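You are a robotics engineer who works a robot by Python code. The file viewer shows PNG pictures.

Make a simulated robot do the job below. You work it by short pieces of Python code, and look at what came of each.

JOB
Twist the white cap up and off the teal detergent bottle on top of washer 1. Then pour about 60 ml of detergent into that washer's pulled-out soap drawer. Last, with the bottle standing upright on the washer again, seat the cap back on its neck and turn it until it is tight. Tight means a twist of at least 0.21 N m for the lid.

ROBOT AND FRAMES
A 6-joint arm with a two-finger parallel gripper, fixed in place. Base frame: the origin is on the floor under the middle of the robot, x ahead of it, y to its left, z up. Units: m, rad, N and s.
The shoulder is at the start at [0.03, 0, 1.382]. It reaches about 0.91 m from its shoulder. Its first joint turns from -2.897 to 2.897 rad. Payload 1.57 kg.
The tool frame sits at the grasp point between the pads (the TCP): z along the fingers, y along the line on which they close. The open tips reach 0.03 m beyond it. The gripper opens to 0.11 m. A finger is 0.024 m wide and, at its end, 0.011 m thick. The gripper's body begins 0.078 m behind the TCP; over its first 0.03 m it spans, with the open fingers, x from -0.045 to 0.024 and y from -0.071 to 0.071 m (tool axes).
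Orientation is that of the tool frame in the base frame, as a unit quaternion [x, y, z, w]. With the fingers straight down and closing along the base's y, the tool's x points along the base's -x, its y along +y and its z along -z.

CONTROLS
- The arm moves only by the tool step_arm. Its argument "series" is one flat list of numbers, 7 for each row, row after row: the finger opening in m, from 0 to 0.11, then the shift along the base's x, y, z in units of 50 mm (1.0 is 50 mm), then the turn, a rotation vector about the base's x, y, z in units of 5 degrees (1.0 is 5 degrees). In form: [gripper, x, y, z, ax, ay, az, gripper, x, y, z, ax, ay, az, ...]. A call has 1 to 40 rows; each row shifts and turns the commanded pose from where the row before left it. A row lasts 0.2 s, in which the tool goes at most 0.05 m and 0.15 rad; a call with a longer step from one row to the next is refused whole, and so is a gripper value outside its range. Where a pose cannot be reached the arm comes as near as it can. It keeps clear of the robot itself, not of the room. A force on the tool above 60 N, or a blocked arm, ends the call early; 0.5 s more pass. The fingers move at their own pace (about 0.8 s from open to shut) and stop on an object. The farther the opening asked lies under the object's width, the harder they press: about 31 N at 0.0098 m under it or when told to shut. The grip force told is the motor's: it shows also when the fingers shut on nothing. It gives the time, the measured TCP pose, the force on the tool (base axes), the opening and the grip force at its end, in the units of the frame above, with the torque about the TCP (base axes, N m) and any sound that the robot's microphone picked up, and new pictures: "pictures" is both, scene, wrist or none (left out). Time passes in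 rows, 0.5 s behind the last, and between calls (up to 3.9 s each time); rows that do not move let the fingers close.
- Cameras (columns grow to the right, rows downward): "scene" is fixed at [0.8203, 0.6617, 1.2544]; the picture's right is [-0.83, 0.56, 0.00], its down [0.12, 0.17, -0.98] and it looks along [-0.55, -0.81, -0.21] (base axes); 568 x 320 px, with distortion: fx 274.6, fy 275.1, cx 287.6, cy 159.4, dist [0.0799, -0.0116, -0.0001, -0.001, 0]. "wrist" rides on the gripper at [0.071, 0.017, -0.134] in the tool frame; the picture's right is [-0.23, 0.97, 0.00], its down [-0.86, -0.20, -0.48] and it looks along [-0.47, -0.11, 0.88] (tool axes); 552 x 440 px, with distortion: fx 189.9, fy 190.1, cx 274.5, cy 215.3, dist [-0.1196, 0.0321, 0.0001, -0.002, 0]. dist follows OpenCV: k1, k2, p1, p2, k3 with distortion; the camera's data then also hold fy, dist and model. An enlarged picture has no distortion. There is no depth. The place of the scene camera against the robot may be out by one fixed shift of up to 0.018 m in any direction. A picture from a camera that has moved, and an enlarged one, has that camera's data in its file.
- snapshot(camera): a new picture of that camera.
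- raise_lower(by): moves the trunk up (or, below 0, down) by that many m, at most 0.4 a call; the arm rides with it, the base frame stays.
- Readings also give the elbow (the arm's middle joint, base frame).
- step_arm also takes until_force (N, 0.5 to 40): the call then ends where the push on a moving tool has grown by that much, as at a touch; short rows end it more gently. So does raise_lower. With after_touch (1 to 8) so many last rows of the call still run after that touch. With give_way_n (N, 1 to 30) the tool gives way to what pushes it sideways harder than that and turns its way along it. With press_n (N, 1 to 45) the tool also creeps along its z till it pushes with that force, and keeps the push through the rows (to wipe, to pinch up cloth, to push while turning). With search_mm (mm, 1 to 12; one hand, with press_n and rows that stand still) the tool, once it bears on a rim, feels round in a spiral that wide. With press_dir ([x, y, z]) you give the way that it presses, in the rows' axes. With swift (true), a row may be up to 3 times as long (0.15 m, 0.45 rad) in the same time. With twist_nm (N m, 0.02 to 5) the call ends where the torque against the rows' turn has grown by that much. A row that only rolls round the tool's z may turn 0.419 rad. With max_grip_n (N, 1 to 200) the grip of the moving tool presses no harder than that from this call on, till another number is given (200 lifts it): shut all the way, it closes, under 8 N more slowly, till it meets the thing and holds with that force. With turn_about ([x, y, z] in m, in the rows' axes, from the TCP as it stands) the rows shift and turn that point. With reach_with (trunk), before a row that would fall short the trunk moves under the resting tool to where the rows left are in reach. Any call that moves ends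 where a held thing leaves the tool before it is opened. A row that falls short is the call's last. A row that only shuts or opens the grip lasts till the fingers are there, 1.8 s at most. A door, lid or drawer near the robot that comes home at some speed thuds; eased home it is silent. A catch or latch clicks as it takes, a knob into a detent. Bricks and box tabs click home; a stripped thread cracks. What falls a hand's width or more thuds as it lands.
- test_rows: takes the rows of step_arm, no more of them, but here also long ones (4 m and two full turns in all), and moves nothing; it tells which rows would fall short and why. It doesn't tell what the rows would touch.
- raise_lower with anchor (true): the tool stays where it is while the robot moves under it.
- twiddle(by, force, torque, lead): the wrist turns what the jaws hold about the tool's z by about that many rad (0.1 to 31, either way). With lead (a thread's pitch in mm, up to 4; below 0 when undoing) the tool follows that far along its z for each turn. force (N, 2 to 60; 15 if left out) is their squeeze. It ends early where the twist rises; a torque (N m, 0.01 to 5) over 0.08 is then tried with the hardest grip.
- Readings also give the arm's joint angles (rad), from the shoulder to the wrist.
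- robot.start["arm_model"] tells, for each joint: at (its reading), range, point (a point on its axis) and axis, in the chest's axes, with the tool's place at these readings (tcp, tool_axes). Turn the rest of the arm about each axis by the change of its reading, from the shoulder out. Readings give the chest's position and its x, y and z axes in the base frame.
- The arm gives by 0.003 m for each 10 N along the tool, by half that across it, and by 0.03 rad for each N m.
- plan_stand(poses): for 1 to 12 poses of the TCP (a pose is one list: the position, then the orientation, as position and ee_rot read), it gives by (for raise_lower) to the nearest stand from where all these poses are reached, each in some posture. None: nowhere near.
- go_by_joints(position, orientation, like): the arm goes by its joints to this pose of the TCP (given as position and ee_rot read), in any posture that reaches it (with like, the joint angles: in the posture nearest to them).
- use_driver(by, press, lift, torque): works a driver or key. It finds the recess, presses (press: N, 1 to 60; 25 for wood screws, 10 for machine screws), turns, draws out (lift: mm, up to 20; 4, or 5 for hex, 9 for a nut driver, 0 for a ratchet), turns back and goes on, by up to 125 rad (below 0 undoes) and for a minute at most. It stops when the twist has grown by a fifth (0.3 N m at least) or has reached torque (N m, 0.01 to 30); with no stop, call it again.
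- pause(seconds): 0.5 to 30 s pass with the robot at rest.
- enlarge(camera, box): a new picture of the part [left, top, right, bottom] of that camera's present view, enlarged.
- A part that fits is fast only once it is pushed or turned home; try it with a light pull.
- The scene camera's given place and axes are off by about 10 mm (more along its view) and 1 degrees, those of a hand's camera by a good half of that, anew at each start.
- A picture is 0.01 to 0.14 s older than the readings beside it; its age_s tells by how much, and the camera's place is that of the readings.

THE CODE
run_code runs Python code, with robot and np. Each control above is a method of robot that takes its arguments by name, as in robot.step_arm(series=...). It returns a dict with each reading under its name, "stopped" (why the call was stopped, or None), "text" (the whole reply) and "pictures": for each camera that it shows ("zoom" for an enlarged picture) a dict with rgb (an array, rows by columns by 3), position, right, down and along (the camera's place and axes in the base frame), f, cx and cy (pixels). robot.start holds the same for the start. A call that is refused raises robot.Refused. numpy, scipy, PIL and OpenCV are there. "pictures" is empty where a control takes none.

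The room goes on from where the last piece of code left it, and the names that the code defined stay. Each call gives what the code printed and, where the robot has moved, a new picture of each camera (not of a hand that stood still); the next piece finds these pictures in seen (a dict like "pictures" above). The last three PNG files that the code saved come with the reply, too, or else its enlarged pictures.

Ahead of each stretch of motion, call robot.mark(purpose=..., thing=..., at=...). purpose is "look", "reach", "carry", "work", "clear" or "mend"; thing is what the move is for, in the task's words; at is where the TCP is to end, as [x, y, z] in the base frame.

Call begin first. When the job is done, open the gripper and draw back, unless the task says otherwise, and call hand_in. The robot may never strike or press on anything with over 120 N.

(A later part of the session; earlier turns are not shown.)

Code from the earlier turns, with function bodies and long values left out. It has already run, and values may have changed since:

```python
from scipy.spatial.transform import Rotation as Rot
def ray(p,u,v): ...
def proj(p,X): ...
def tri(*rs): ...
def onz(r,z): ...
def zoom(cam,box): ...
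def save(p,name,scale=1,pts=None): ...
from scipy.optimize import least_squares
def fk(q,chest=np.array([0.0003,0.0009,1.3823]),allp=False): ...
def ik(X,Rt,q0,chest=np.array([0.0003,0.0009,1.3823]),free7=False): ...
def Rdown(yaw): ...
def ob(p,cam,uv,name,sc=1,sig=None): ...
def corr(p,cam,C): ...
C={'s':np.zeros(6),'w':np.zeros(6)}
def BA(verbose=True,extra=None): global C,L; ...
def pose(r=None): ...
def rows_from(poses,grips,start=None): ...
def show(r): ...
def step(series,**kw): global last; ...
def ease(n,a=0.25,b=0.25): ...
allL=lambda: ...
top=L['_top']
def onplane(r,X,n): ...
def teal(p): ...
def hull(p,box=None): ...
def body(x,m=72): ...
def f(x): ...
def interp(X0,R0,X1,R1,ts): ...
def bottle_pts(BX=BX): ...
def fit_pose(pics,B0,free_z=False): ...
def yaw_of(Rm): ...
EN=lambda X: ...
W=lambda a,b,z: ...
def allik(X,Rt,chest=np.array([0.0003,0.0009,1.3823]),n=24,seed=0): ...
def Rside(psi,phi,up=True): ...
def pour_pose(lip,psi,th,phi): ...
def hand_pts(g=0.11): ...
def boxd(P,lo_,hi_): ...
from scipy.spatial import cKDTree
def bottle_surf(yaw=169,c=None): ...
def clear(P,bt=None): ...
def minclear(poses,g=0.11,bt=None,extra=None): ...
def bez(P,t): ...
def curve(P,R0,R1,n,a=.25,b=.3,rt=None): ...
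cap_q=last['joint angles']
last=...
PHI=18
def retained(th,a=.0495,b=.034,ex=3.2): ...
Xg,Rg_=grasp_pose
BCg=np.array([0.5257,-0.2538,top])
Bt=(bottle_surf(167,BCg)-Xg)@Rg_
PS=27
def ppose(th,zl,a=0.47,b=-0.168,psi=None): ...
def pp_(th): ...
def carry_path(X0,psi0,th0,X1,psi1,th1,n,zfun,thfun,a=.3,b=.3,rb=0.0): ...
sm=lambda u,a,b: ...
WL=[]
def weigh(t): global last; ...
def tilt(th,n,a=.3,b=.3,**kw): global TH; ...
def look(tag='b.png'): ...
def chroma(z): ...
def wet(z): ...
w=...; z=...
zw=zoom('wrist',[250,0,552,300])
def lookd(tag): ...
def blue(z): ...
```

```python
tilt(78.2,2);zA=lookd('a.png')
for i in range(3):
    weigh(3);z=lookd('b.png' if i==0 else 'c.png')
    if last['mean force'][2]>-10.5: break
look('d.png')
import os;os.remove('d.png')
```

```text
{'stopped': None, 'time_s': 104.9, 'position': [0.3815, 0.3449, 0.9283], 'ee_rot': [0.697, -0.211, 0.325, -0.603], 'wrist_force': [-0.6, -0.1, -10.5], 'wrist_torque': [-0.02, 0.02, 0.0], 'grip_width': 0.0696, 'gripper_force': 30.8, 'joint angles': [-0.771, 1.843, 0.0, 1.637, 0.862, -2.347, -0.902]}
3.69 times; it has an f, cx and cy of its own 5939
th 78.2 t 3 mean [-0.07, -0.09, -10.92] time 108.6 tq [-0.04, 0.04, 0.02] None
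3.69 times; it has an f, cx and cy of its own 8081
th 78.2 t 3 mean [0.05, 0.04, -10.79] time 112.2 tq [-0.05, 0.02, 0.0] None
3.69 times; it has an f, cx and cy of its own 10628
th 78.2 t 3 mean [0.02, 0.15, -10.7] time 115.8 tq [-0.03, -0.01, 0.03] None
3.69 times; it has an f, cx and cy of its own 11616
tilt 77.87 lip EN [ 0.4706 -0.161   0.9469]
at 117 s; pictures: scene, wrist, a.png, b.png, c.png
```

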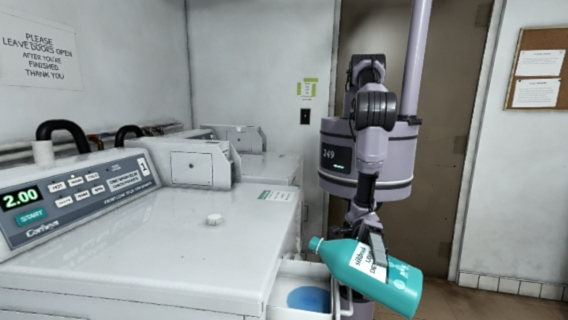

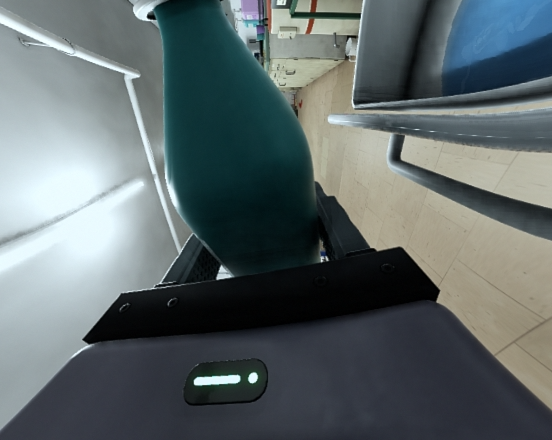

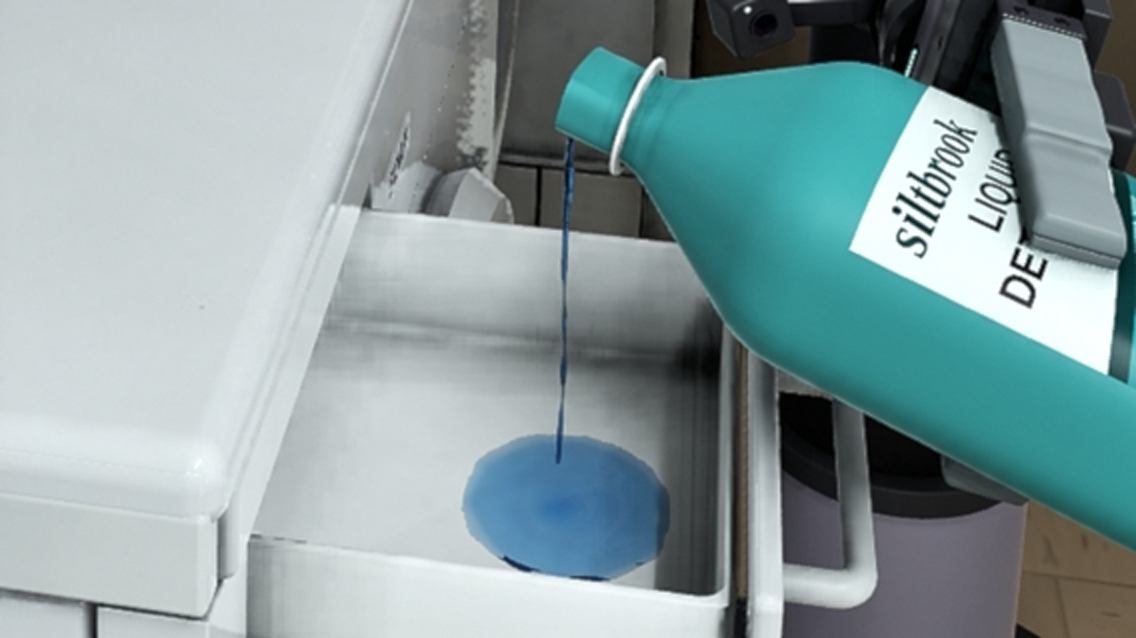

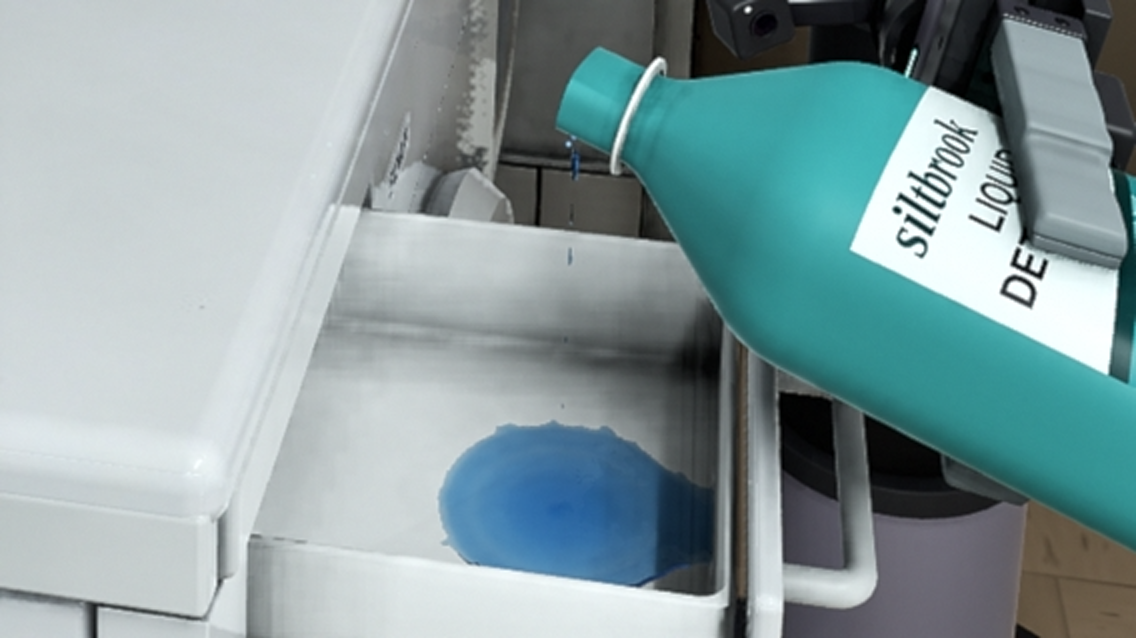

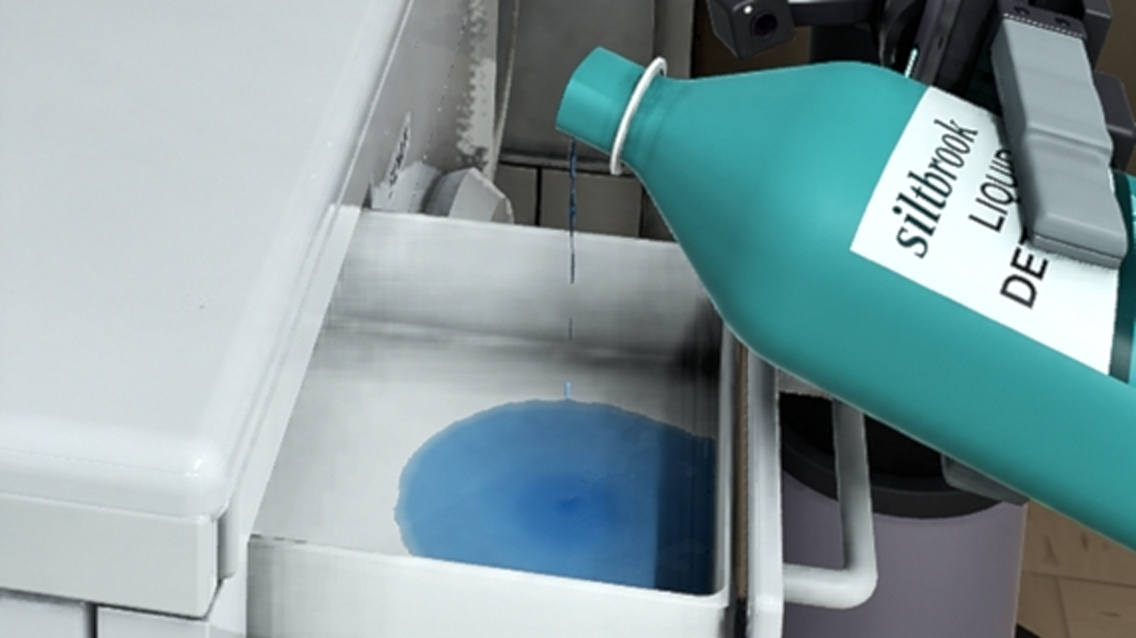

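```python
weigh(4);lookd('a.png')
tilt(78.7,2)
weigh(5);lookd('b.png')
if last['mean force'][2]<-10.42:
    weigh(5);lookd('c.png')
```

```text
th 78.2 t 4 mean [-0.04, -0.02, -10.77] time 124.5 tq [0.02, 0.02, 0.02] None
3.69 times; it has an f, cx and cy of its own 13257
{'stopped': None, 'time_s': 126.0, 'position': [0.3813, 0.3465, 0.9286], 'ee_rot': [0.694, -0.213, 0.324, -0.607], 'wrist_force': [-0.5, -0.8, -10.8], 'wrist_torque': [-0.01, -0.04, -0.02], 'grip_width': 0.0696, 'gripper_force': 31.3, 'joint angles': [-0.775, 1.85, 0.0, 1.63, 0.873, -2.361, -0.883]}
th 78.7 t 5 mean [-0.01, -0.01, -10.56] time 131.0 tq [-0.02, 0.02, -0.01] None
3.69 times; it has an f, cx and cy of its own 15506
th 78.7 t 5 mean [0.02, -0.02, -10.72] time 136.7 tq [-0.01, -0.02, -0.03] None
3.69 times; it has an f, cx and cy of its own 17570
at 137 s; pictures: scene, wrist, a.png, b.png, c.png
```

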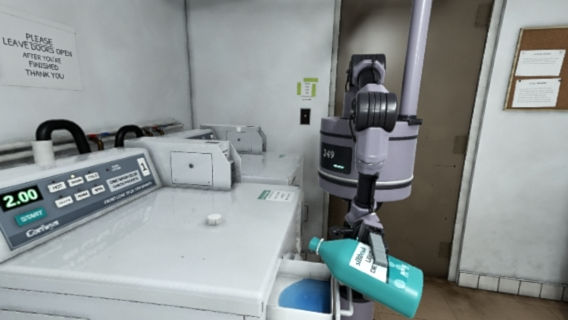

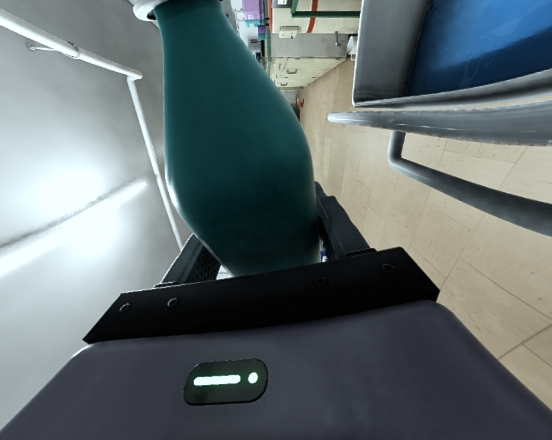

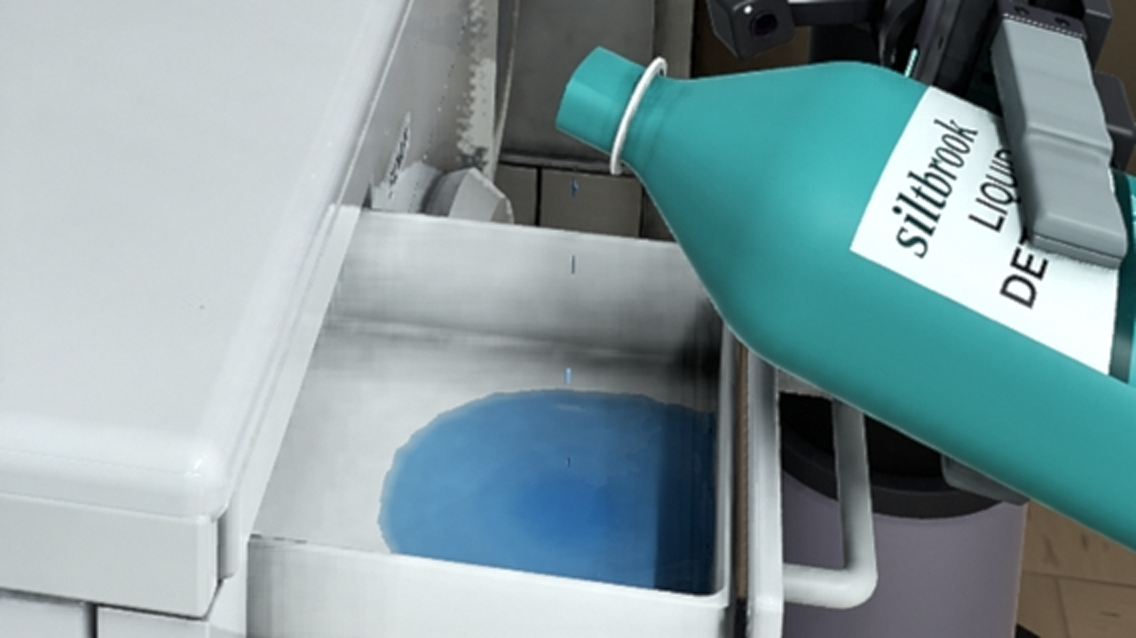

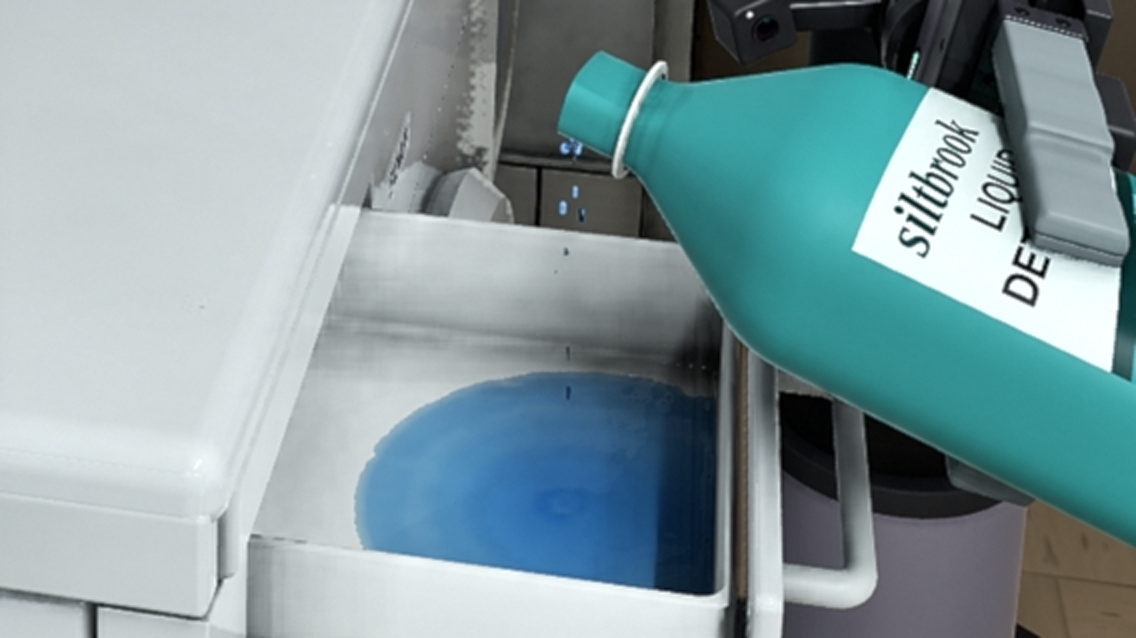

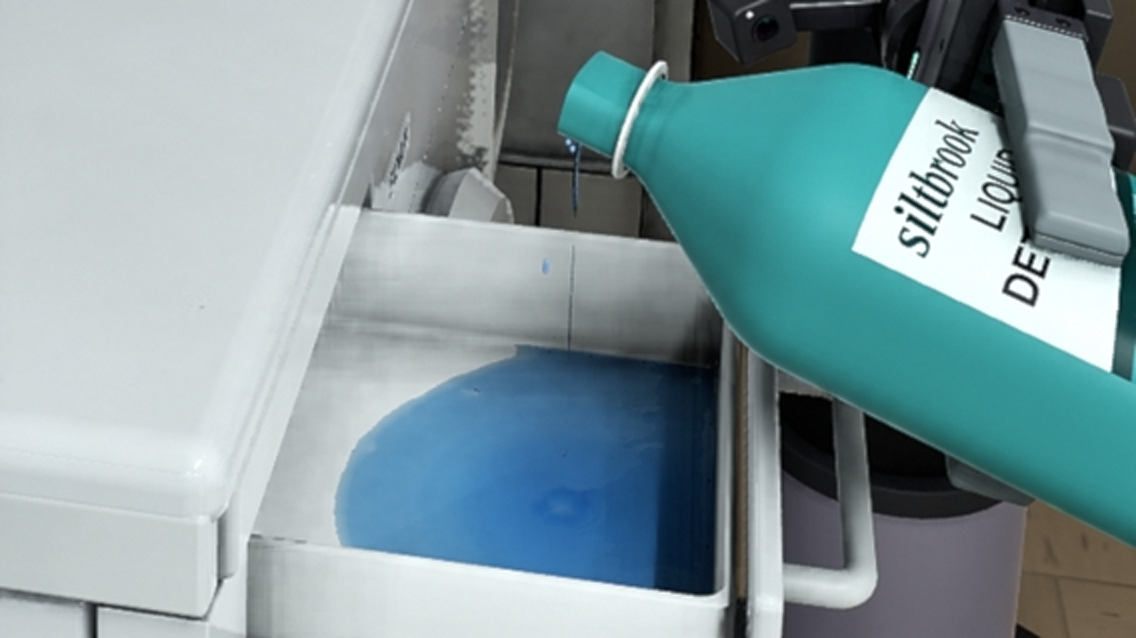

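```python
weigh(10);lookd('a.png')
sched=[(91.0,77.0),(104.6,77.95),(125.5,78.5)]
def simV(k,th0,c,tend=400,sched=None,pw=1.5):
    ts=np.arange(60,tend,0.1);V=np.zeros(len(ts));v=0
    for i,t in enumerate(ts):
        th=0
        for a,b in sched:
            if t>=a: th=b
        h=max(c*(th-th0)-v,0);v+=0.1*k*(h/30)**pw;V[i]=v
    return ts,V
def fitV(sched,tq):
    def f(x):
        ts,V=simV(np.exp(x[1]),x[2],x[3],tend=max(tq)+1,sched=sched);r=[]
        for th,t,m,te in WL:
            sel=(ts>te-t)&(ts<=te);v=V[sel].mean() if sel.any() else 0
            r.append((-m[2]-(x[0]-v*0.0101))/(0.16/np.sqrt(t)))
        return np.r_[r,(x[3]-32)/8,(x[2]-76.2)/0.5,(x[1]-0)/1]
    rr=least_squares(f,[11,0,76.2,32]);x=rr.x;ts,V=simV(np.exp(x[1]),x[2],x[3],tend=max(tq)+1,sched=sched)
    print('fit',x,'res',rr.fun.round(1));print({t:round(float(np.interp(t,ts,V)),1) for t in tq});return x
WL.insert(0,(0,4,[-0.06,-0.09,-10.96],52.3))
tn=last['time_s'];x=fitV(sched,[100,115,131,tn,tn+5,tn+10,tn+20,tn+40])
```

```text
th 78.7 t 10 mean [-0.01, -0.02, -10.43] time 150.8 tq [-0.01, 0.02, 0.01] None
3.69 times; it has an f, cx and cy of its own 20165
fit [10.9968 -0.1897 76.1707 32.9058] res [-0.5  0.6 -0.5 -0.3  0.5 -0.3 -0.8  0.9 -1.   2.1 -0.9  0.1 -0.1 -0.2]
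{100: 5.5, 115: 22.6, 131: 39.1, 150.8: 54.6, 155.8: 57.0, 160.8: 59.1, 170.8: 62.3, 190.8: 66.5}
at 151 s; pictures: scene, wrist, a.png
```

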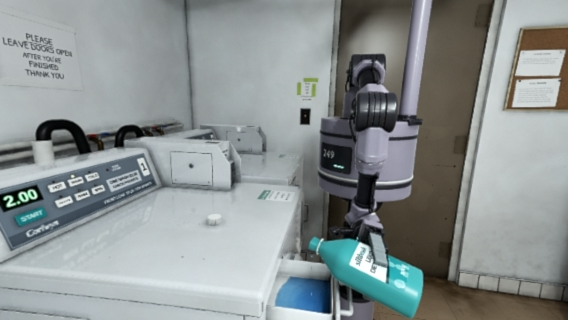

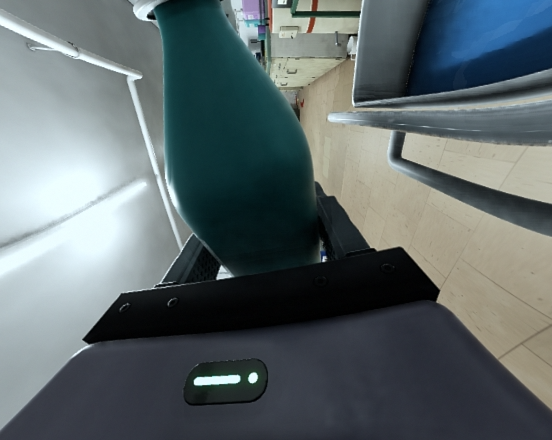

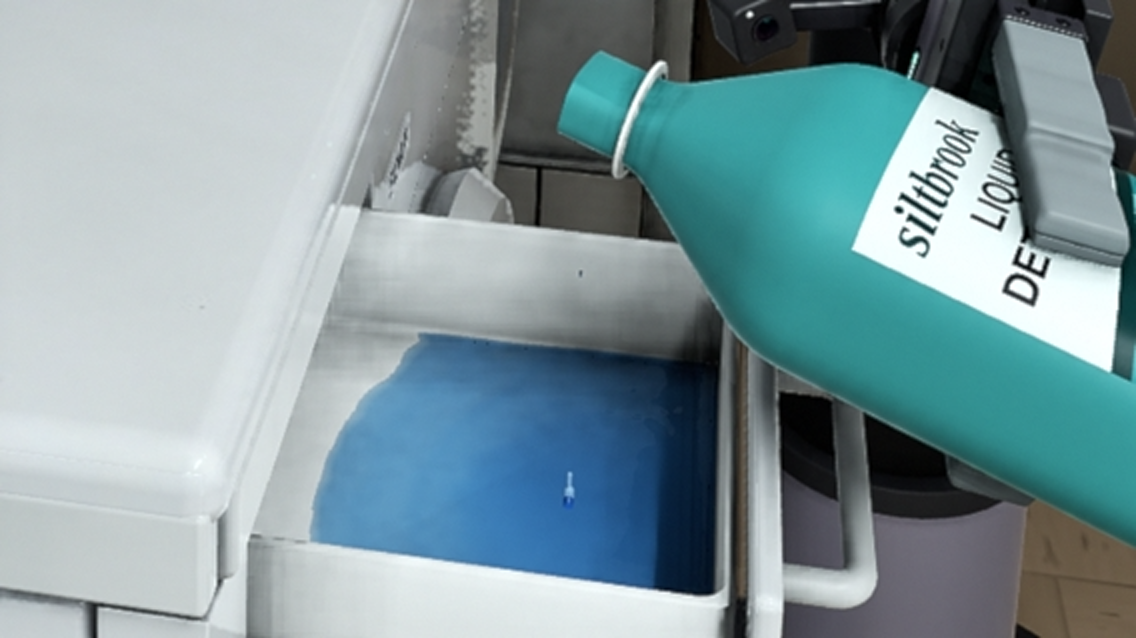

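```python
weigh(7);tn=last['time_s'];x=fitV(sched,[tn,tn+5,tn+10])
ts,V=simV(np.exp(x[1]),x[2],x[3],tend=tn+1,sched=sched)
if V[-1]<56:
    weigh(8);tn=last['time_s'];x=fitV(sched,[tn,tn+5,tn+10])
tilt(70,4);sched.append((last['time_s']-0.9,70))
weigh(20);lookd('a.png');x=fitV(sched,[last['time_s']])
```

```text
th 78.7 t 7 mean [0.01, 0.04, -10.37] time 162.0 tq [-0.06, 0.0, 0.0] None
fit [10.9971 -0.304  76.1395 34.2498] res [-0.5  0.6 -0.5 -0.3  0.5 -0.3 -0.8  0.9 -1.   2.2 -0.7 -0.4  0.3 -0.1
 -0.3]
{162.0: 61.2, 167.0: 63.0, 172.0: 64.6}
{'stopped': None, 'time_s': 163.5, 'position': [0.3833, 0.3414, 0.9275], 'ee_rot': [0.722, -0.17, 0.36, -0.566], 'wrist_force': [-0.7, 0.2, -9.6], 'wrist_torque': [-0.06, 0.01, 0.0], 'grip_width': 0.0696, 'gripper_force': 30.6, 'joint angles': [-0.764, 1.82, 0.0, 1.672, 0.833, -2.3, -1.068]}
th 70 t 20 mean [0.03, -0.03, -10.3] time 183.5 tq [-0.06, -0.01, 0.01] None
3.69 times; it has an f, cx and cy of its own 21553
fit [10.9988 -0.6065 76.0383 37.9407] res [-0.5  0.5 -0.5 -0.3  0.5 -0.3 -0.8  1.  -0.8  2.4 -0.2  0.3 -0.9  0.7
 -0.3 -0.6]
{183.5: 65.9}
at 184 s; pictures: scene, wrist, a.png
```

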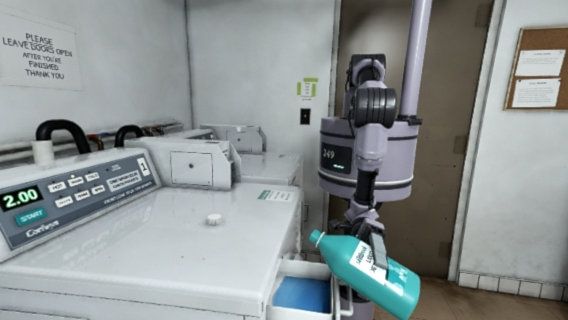

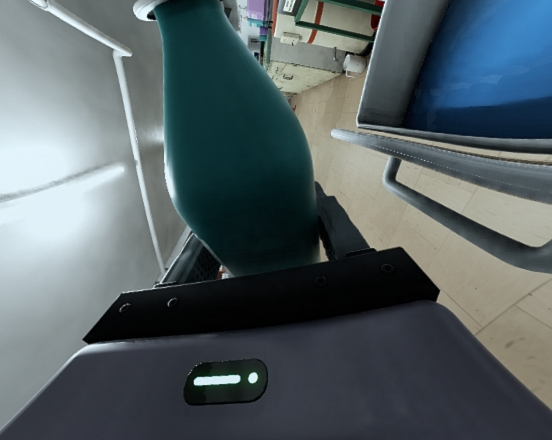

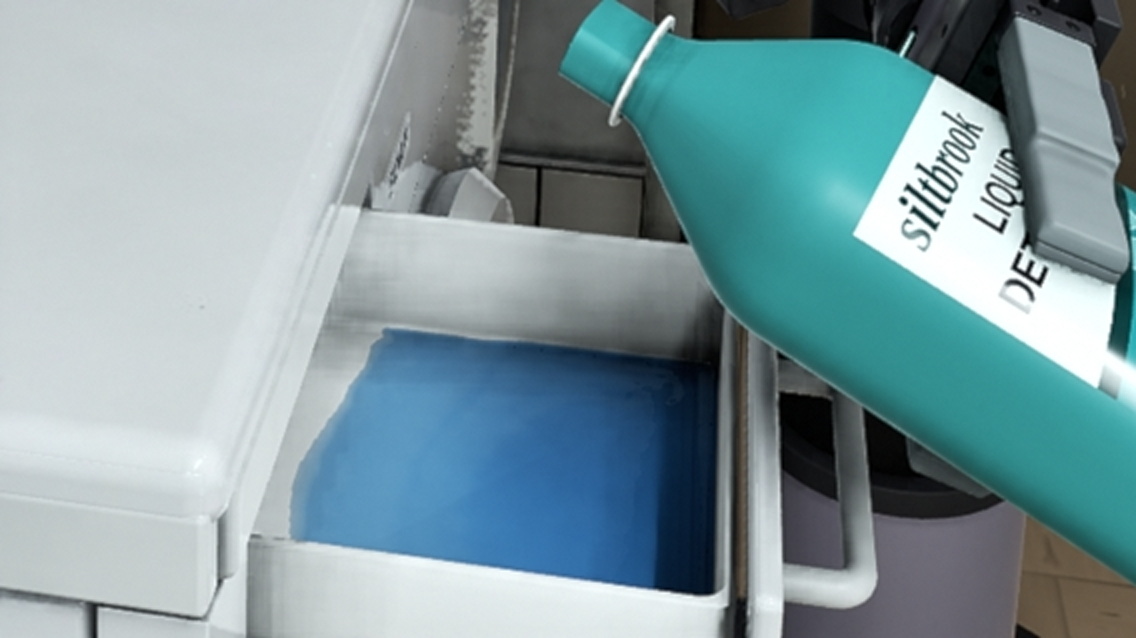

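```python
PSB=-22
Rend=Rside(PSB,PHI)
base_t=(BCg-Xg)@Rg_
Xend=np.array([0.5245,-0.2555,top])-Rend@base_t+[0,0,0.008]
p1=[pp_(70+(20-70)*u) for u in ease(12,.3,0)]
X1=p1[-1][0]
p2=carry_path(X1,PS,20,Xend,PSB,0,26,lambda u:X1[2]+(1.056-X1[2])*sm(u,-.06,.22)+(Xend[2]-1.056)*sm(u,.84,1.0),lambda u:1-(1-min(u/.2,1))**2,a=.25,b=.35,rb=-0.012)
ps=p1+p2
print(Xend,minclear(ps,g=0.07,extra=Bt))
capc=np.array([0.5657,-0.0752,0.932])
print('cap clearance',min(np.linalg.norm(np.vstack([hand_pts(.07),Bt])@Rt.T+X-capc,axis=1).min() for X,Rt in ps))
print(np.array([p[0] for p in ps]).round(3)[::3].tolist())
ser=rows_from(ps,0,start=pp_(70))
t=robot.test_rows(series=ser)['text'];print(t)
if t.startswith('every row'):
    robot.mark(purpose='carry',thing='teal detergent bottle',at=[float(v) for v in Xend-[0,0,0.008]])
    r=step(ser);TH=0
    x10=zoom('scene',[180,120,260,215]);save(corr(x10,'s',C),'b.png',2)
    x9=zoom('wrist',[150,0,400,280]);save(x9,'a.png',1)
```

```text
[ 0.5252 -0.2554  1.0144] {'washer': 0.008, 'coin': 0.032, 'panel': 0.115, 'drawer': 0.033, 'dfront': 0.015, 'handle': 0.029}
cap clearance 0.03883462637861362
[[0.384, 0.34, 0.928], [0.389, 0.331, 0.93], [0.398, 0.313, 0.946], [0.41, 0.289, 0.981], [0.422, 0.268, 1.004], [0.444, 0.237, 1.026], [0.48, 0.173, 1.056], [0.511, 0.098, 1.056], [0.532, 0.018, 1.056], [0.543, -0.067, 1.056], [0.542, -0.153, 1.056], [0.534, -0.217, 1.029], [0.526, -0.251, 1.015]]
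every row is in reach
{'stopped': None, 'time_s': 192.2, 'position': [0.5249, -0.2525, 1.015], 'ee_rot': [0.796, -0.152, 0.576, 0.109], 'wrist_force': [0.8, 0.6, -10.3], 'wrist_torque': [-0.01, 0.05, 0.0], 'grip_width': 0.0695, 'gripper_force': 31.1, 'joint angles': [0.543, 1.382, 0.0, 1.932, 0.361, -1.707, -2.649]}
at 192 s; pictures: scene, wrist, b.png, a.png
```

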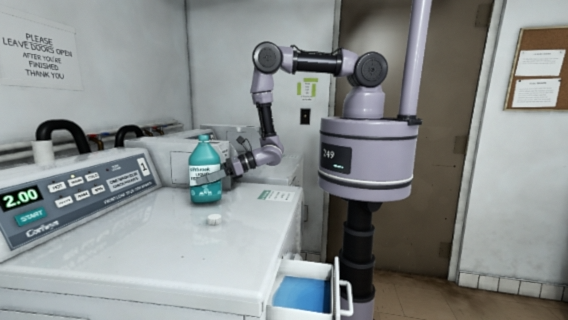

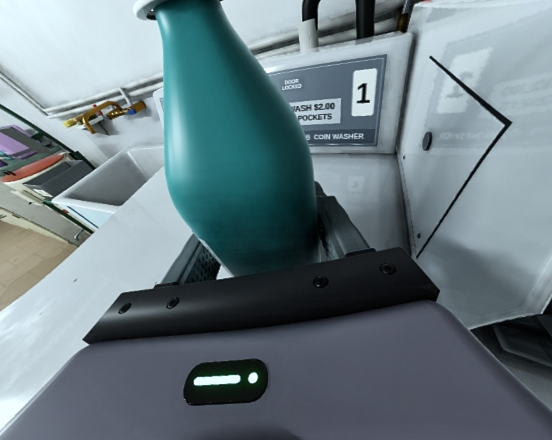

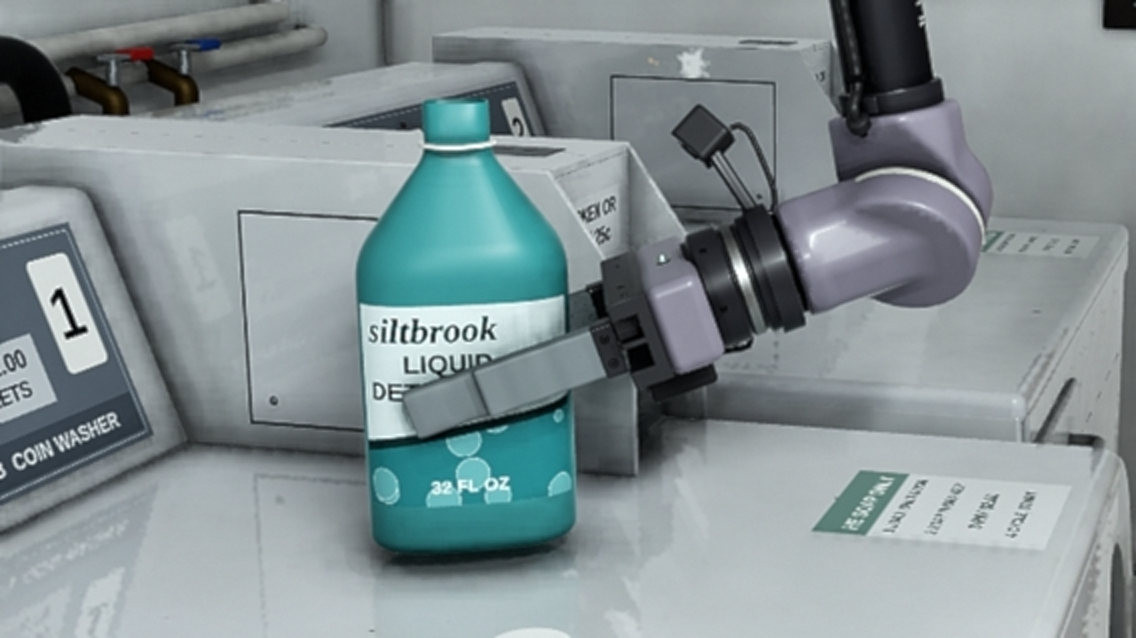

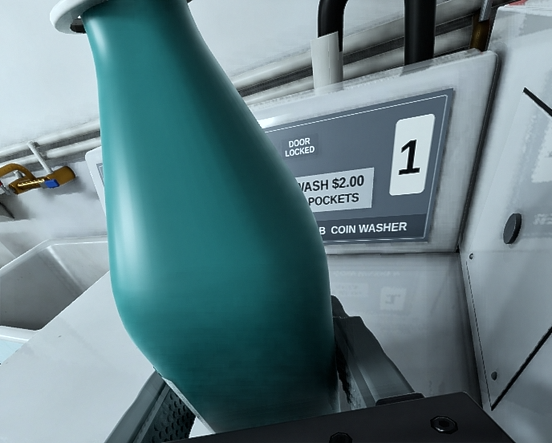

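```python
r=step([0,0,-0.005,-0.04,0,0,0]*8,until_force=8)
x10=zoom('scene',[180,128,228,210]);save(corr(x10,'s',C),'b.png',2)
zd2=zoom('scene',[265,250,345,320]);save(zd2,'a.png',2)
```

```text
{'stopped': "stopped in row 7: the force on the tool changed by as much as was asked; the commanded pose now lies on the row's line, as far along as the tool got", 'time_s': 194.1, 'position': [0.5233, -0.254, 1.0068], 'ee_rot': [0.793, -0.151, 0.58, 0.108], 'wrist_force': [-0.5, 0.4, -7.9], 'wrist_torque': [0.01, 0.0, -0.02], 'grip_width': 0.0695, 'gripper_force': 30.7, 'joint angles': [0.548, 1.415, 0.0, 1.902, 0.36, -1.723, -2.641]}
   ["stopped in row 7: the force on the tool changed by as much as was asked; the commanded pose now lies on the row's line, as far along as the tool got"]
at 194 s; pictures: scene, wrist, b.png, a.png
```

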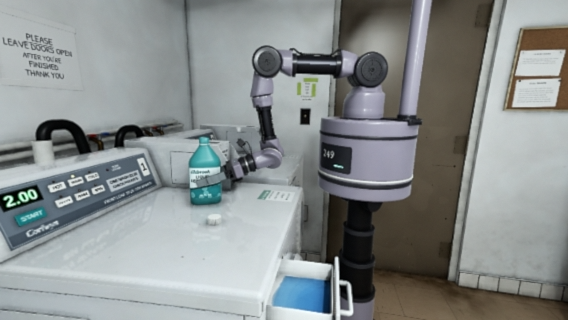

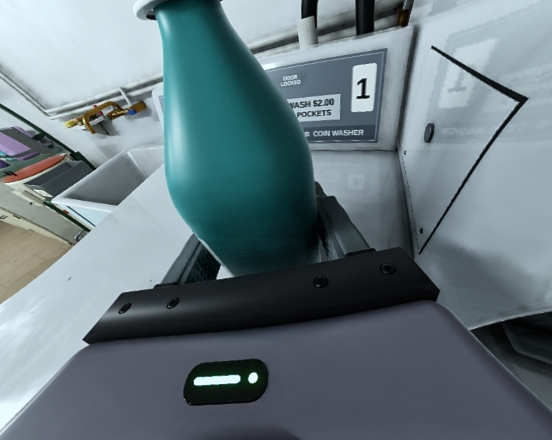

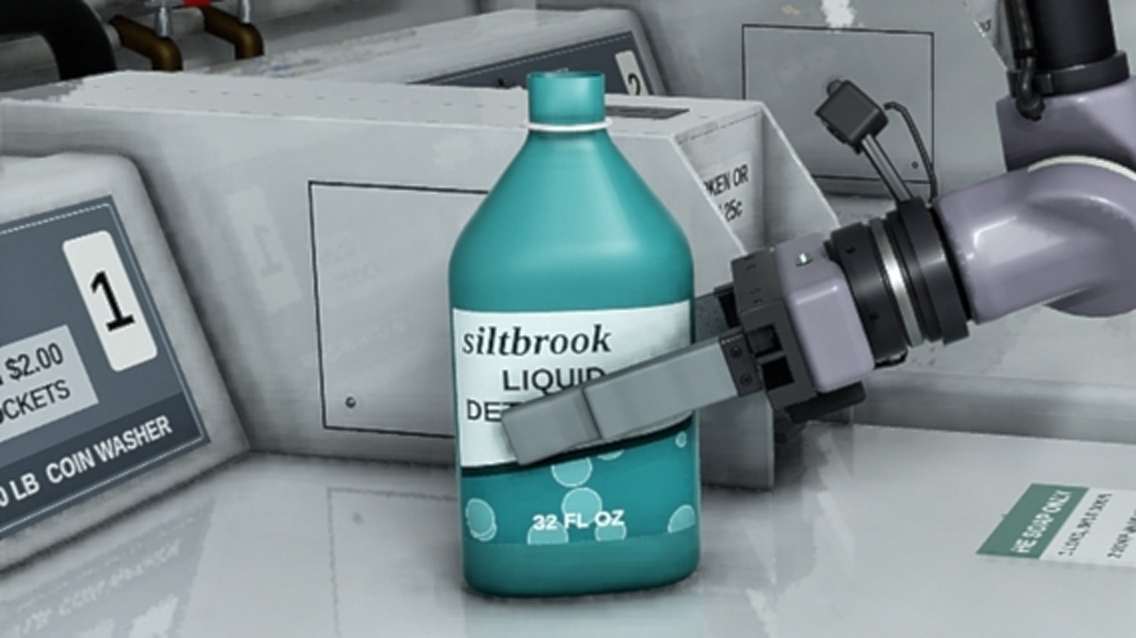

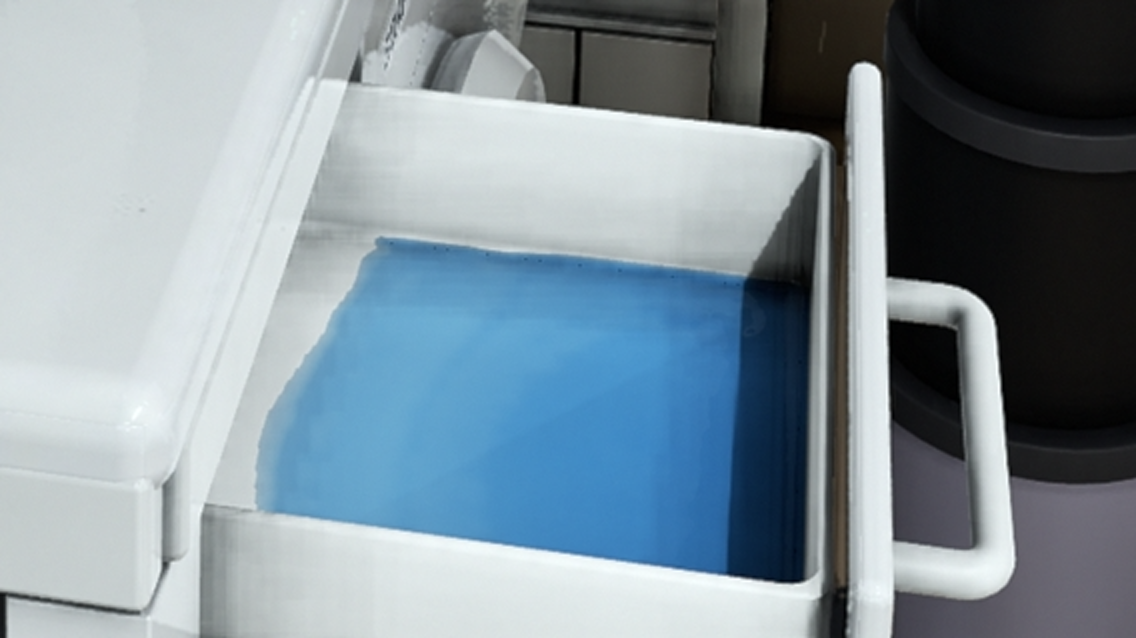

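```python
robot.mark(purpose='clear',thing='teal detergent bottle',at=[0.44,-0.115,1.075])
r=step([0,0,0,-0.03,0,0,0, 0.105,0,0,0,0,0,0, 0.105,0,0,0,0,0,0])
X0,R0=pose()
BC=X0+R0@base_t;BC[2]=top;print(BC)
bt=cKDTree(bottle_surf(158,BC))
hz2=np.array([np.cos(np.radians(PSB)),np.sin(np.radians(PSB)),0])
b=np.array([0.44,-0.115,1.075]);Rb_=Rside(-13,35)
ps=curve([X0,X0-0.11*hz2+[0,0,0.03],X0-0.13*hz2+[0,0,0.045],b],R0,Rb_,14,.25,.25,rt=lambda u:sm(u,0.1,1))
m=minclear(ps,g=0.105,bt=bt);print(m)
ser=rows_from(ps,0.105);t=robot.test_rows(series=ser)['text'];print(t)
if t.startswith('every row') and m['bottle']>0.012:
    r=step(ser)
    x10=zoom('scene',[180,128,228,210]);save(corr(x10,'s',C),'b.png',2)
    x9=zoom('wrist',[290,0,440,200]);save(corr(x9,'w',C),'a.png',2,[BC+[0,0,.226],BC+[0,0,.205]])
    x11=zoom('wrist',[205,170,275,235]);save(corr(x11,'w',C),'c.png',2,[[0.5657,-0.0752,0.9413]])
```

```text
{'stopped': None, 'time_s': 195.1, 'position': [0.5242, -0.2538, 1.0057], 'ee_rot': [0.795, -0.15, 0.577, 0.113], 'wrist_force': [0.6, -1.4, 0.7], 'wrist_torque': [-0.01, -0.01, -0.01], 'grip_width': 0.1046, 'gripper_force': 0.1, 'joint angles': [0.545, 1.417, 0.0, 1.897, 0.363, -1.717, -2.651]}
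   ['mean force: [-0.16, 0.23, -0.19]']
[ 0.5233 -0.2544  0.921 ]
{'washer': 0.065, 'coin': 0.033, 'panel': 0.119, 'drawer': 0.248, 'dfront': 0.304, 'handle': 0.349, 'bottle': 0.016}
every row is in reach
{'stopped': None, 'time_s': 198.3, 'position': [0.4404, -0.1154, 1.0767], 'ee_rot': [0.882, -0.101, 0.458, 0.049], 'wrist_force': [1.0, 0.2, 0.3], 'wrist_torque': [-0.02, 0.01, -0.01], 'grip_width': 0.1046, 'gripper_force': 0.1, 'joint angles': [0.319, 1.045, 0.0, 2.489, 0.398, -1.611, -2.693]}
at 198 s; pictures: scene, wrist, b.png, a.png, c.png
```

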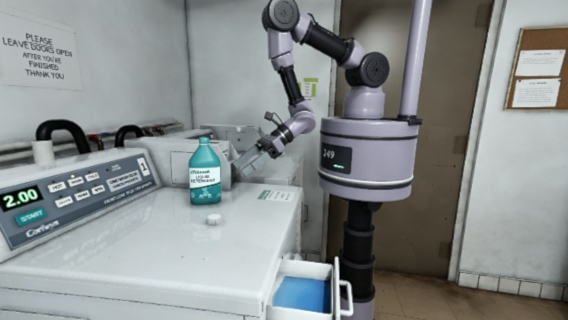

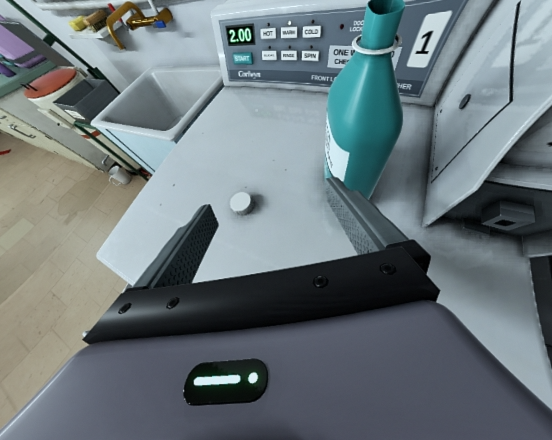

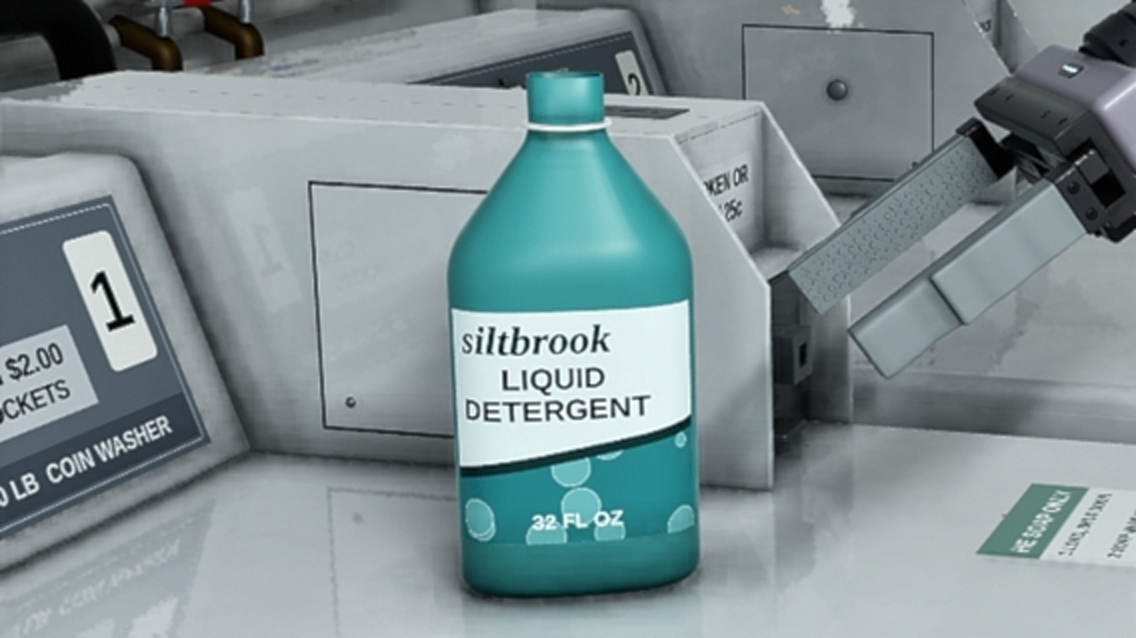

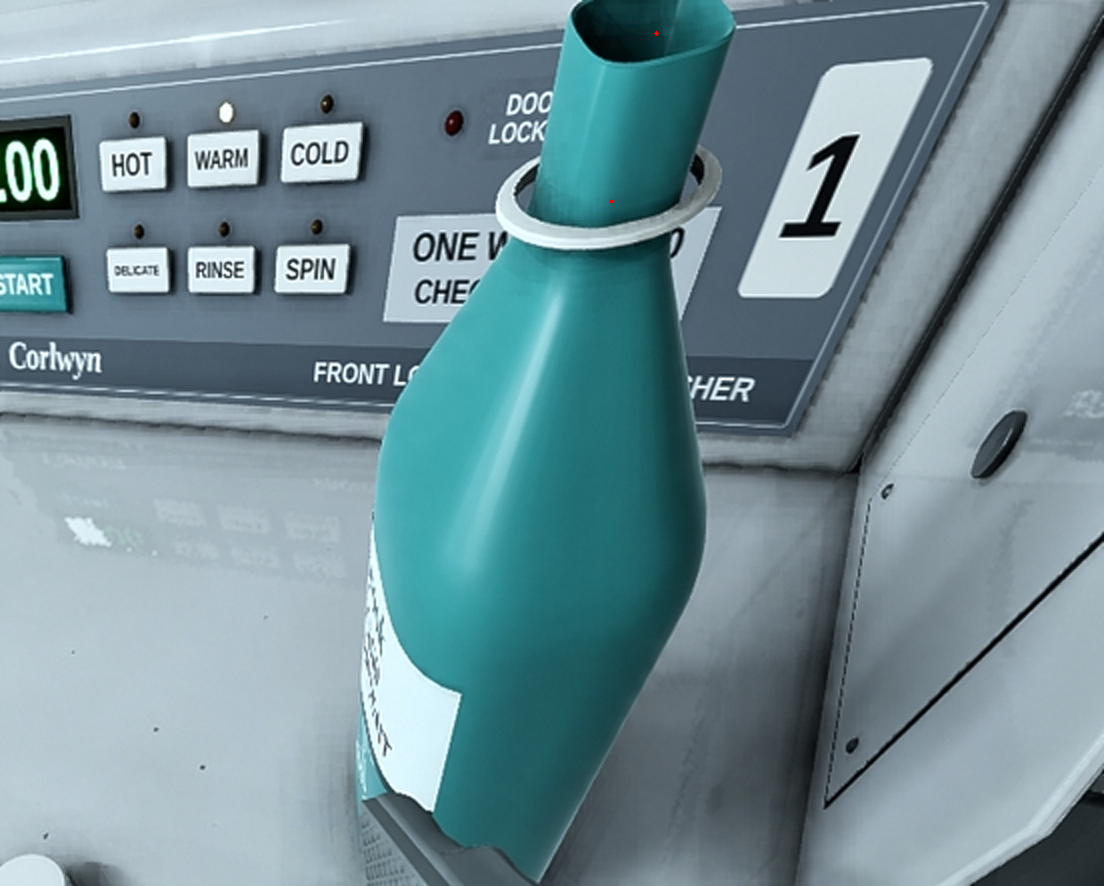

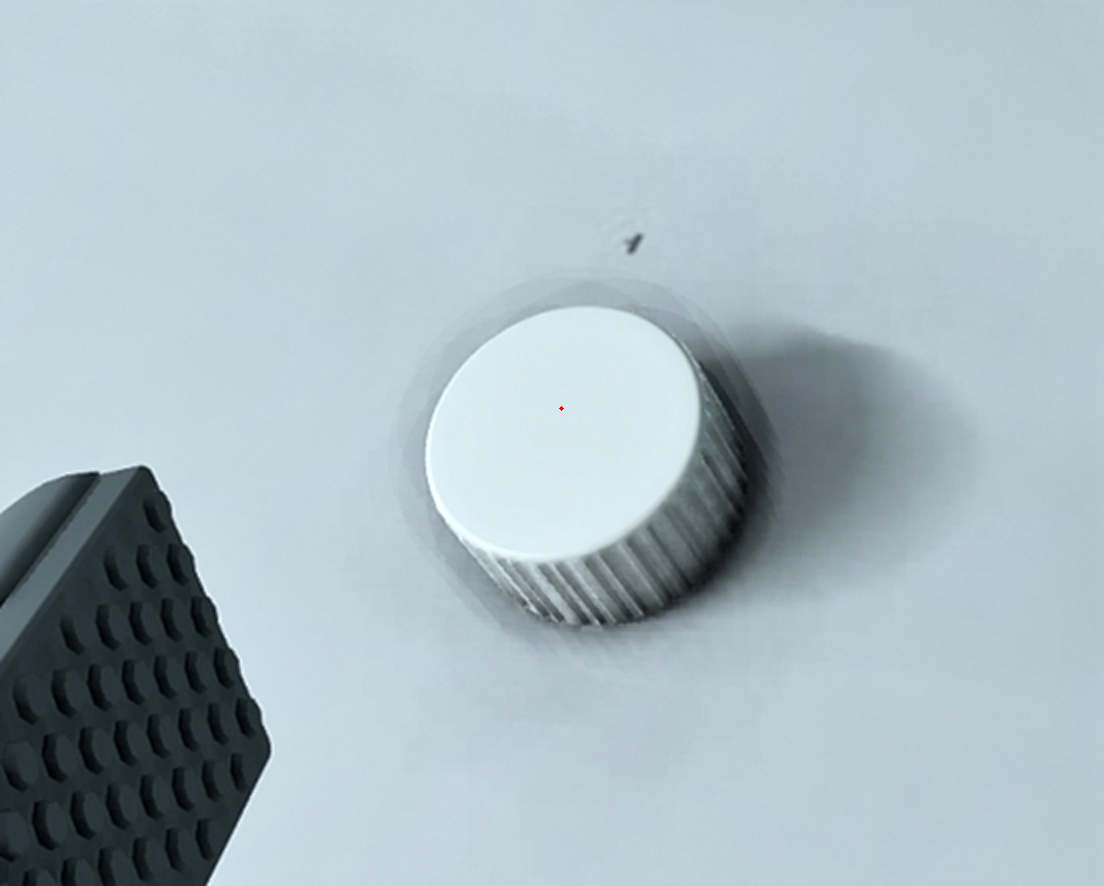

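```python
BC=np.array([0.5238,-0.2538,top]);bt=cKDTree(bottle_surf(158,BC))
a=np.array([0.535,-0.078,1.055]);qa,er=ik(a,Rdown(145),cap_q);qb=np.array(last['joint angles'])
m=minclear([fk(qb+(qa-qb)*t) for t in np.linspace(0,1,30)],g=0.105,bt=bt);print(qa,m)
robot.mark(purpose='reach',thing='white cap',at=[0.5655,-0.075,0.954])
if m['bottle']>0.025 and m['washer']>0.04:
    last=robot.go_by_joints(position=list(map(float,a)),orientation=list(map(float,Rot.from_matrix(Rdown(145)).as_quat())),like=list(map(float,qa)));show(last)
    X0,R0=pose()
    x11=zoom('wrist',[220,110,330,220]);save(corr(x11,'w',C),'c.png',2,[[0.5655,-0.075,0.9413]])
    tgt=np.array([0.5652,-0.0750,0.9545])
    ps=curve([X0,tgt+[0,0,0.06],tgt],R0,Rdown(145),8,.25,.45)
    r=step(rows_from(ps,[0.095,0.08,0.07,0.06,0.056,0.054,0.052,0.052]))
    Xb,Rb=pose()
    x5=zoom('wrist',[220,160,330,270]);save(corr(x5,'w',C),'a.png',2,[Xb+Rb@[0,0,Xb[2]-0.9413]])
    x4=zoom('scene',[175,190,235,240]);save(corr(x4,'s',C),'b.png',2)
```

```text
[ 0.1551  0.9829  0.      1.5751 -0.1746  0.6774 -2.8603] {'washer': 0.046, 'coin': 0.135, 'panel': 0.191, 'drawer': 0.219, 'dfront': 0.304, 'handle': 0.343, 'bottle': 0.024}
at 198 s; pictures: none, as the robot has not moved
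```

```python
a=np.array([0.525,-0.070,1.057]);qa,er=ik(a,Rdown(145),cap_q)
m=minclear([fk(qb+(qa-qb)*t) for t in np.linspace(0,1,30)],g=0.105,bt=bt);print(qa,m)
if m['bottle']>0.024 and m['washer']>0.04:
    last=robot.go_by_joints(position=list(map(float,a)),orientation=list(map(float,Rot.from_matrix(Rdown(145)).as_quat())),like=list(map(float,qa)));show(last)
    X0,R0=pose()
    x11=zoom('wrist',[220,90,330,200]);save(corr(x11,'w',C),'c.png',2,[[0.5655,-0.075,0.9413]])
    tgt=np.array([0.5652,-0.0750,0.9545])
    ps=curve([X0,tgt+[0,0,0.06],tgt],R0,Rdown(145),8,.25,.45)
    r=step(rows_from(ps,[0.095,0.08,0.07,0.06,0.056,0.054,0.052,0.052]))
    Xb,Rb=pose()
    x5=zoom('wrist',[220,160,330,270]);save(corr(x5,'w',C),'a.png',2,[Xb+Rb@[0,0,Xb[2]-0.9413]])
    x4=zoom('scene',[175,190,235,240]);save(corr(x4,'s',C),'b.png',2)
```

```text
[ 0.1423  0.9577  0.      1.6284 -0.1656  0.6445 -2.8386] {'washer': 0.049, 'coin': 0.136, 'panel': 0.203, 'drawer': 0.214, 'dfront': 0.304, 'handle': 0.342, 'bottle': 0.027}
{'stopped': None, 'time_s': 201.4, 'position': [0.5255, -0.0696, 1.0569], 'ee_rot': [0.954, -0.3, 0.001, 0.001], 'wrist_force': [-0.6, -0.9, -0.1], 'wrist_torque': [-0.03, 0.0, -0.03], 'grip_width': 0.1046, 'gripper_force': 0.1, 'joint angles': [0.14, 0.955, 0.0, 1.632, -0.166, 0.641, -2.834]}
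{'stopped': None, 'time_s': 203.4, 'position': [0.5652, -0.074, 0.9541], 'ee_rot': [0.954, -0.3, -0.003, 0.0], 'wrist_force': [0.3, 1.1, 0.0], 'wrist_torque': [-0.03, 0.04, 0.03], 'grip_width': 0.052, 'gripper_force': 0.0, 'joint angles': [0.14, 1.285, 0.0, 1.285, -0.168, 0.674, -2.848]}
at 203 s; pictures: scene, wrist, c.png, a.png, b.png
```

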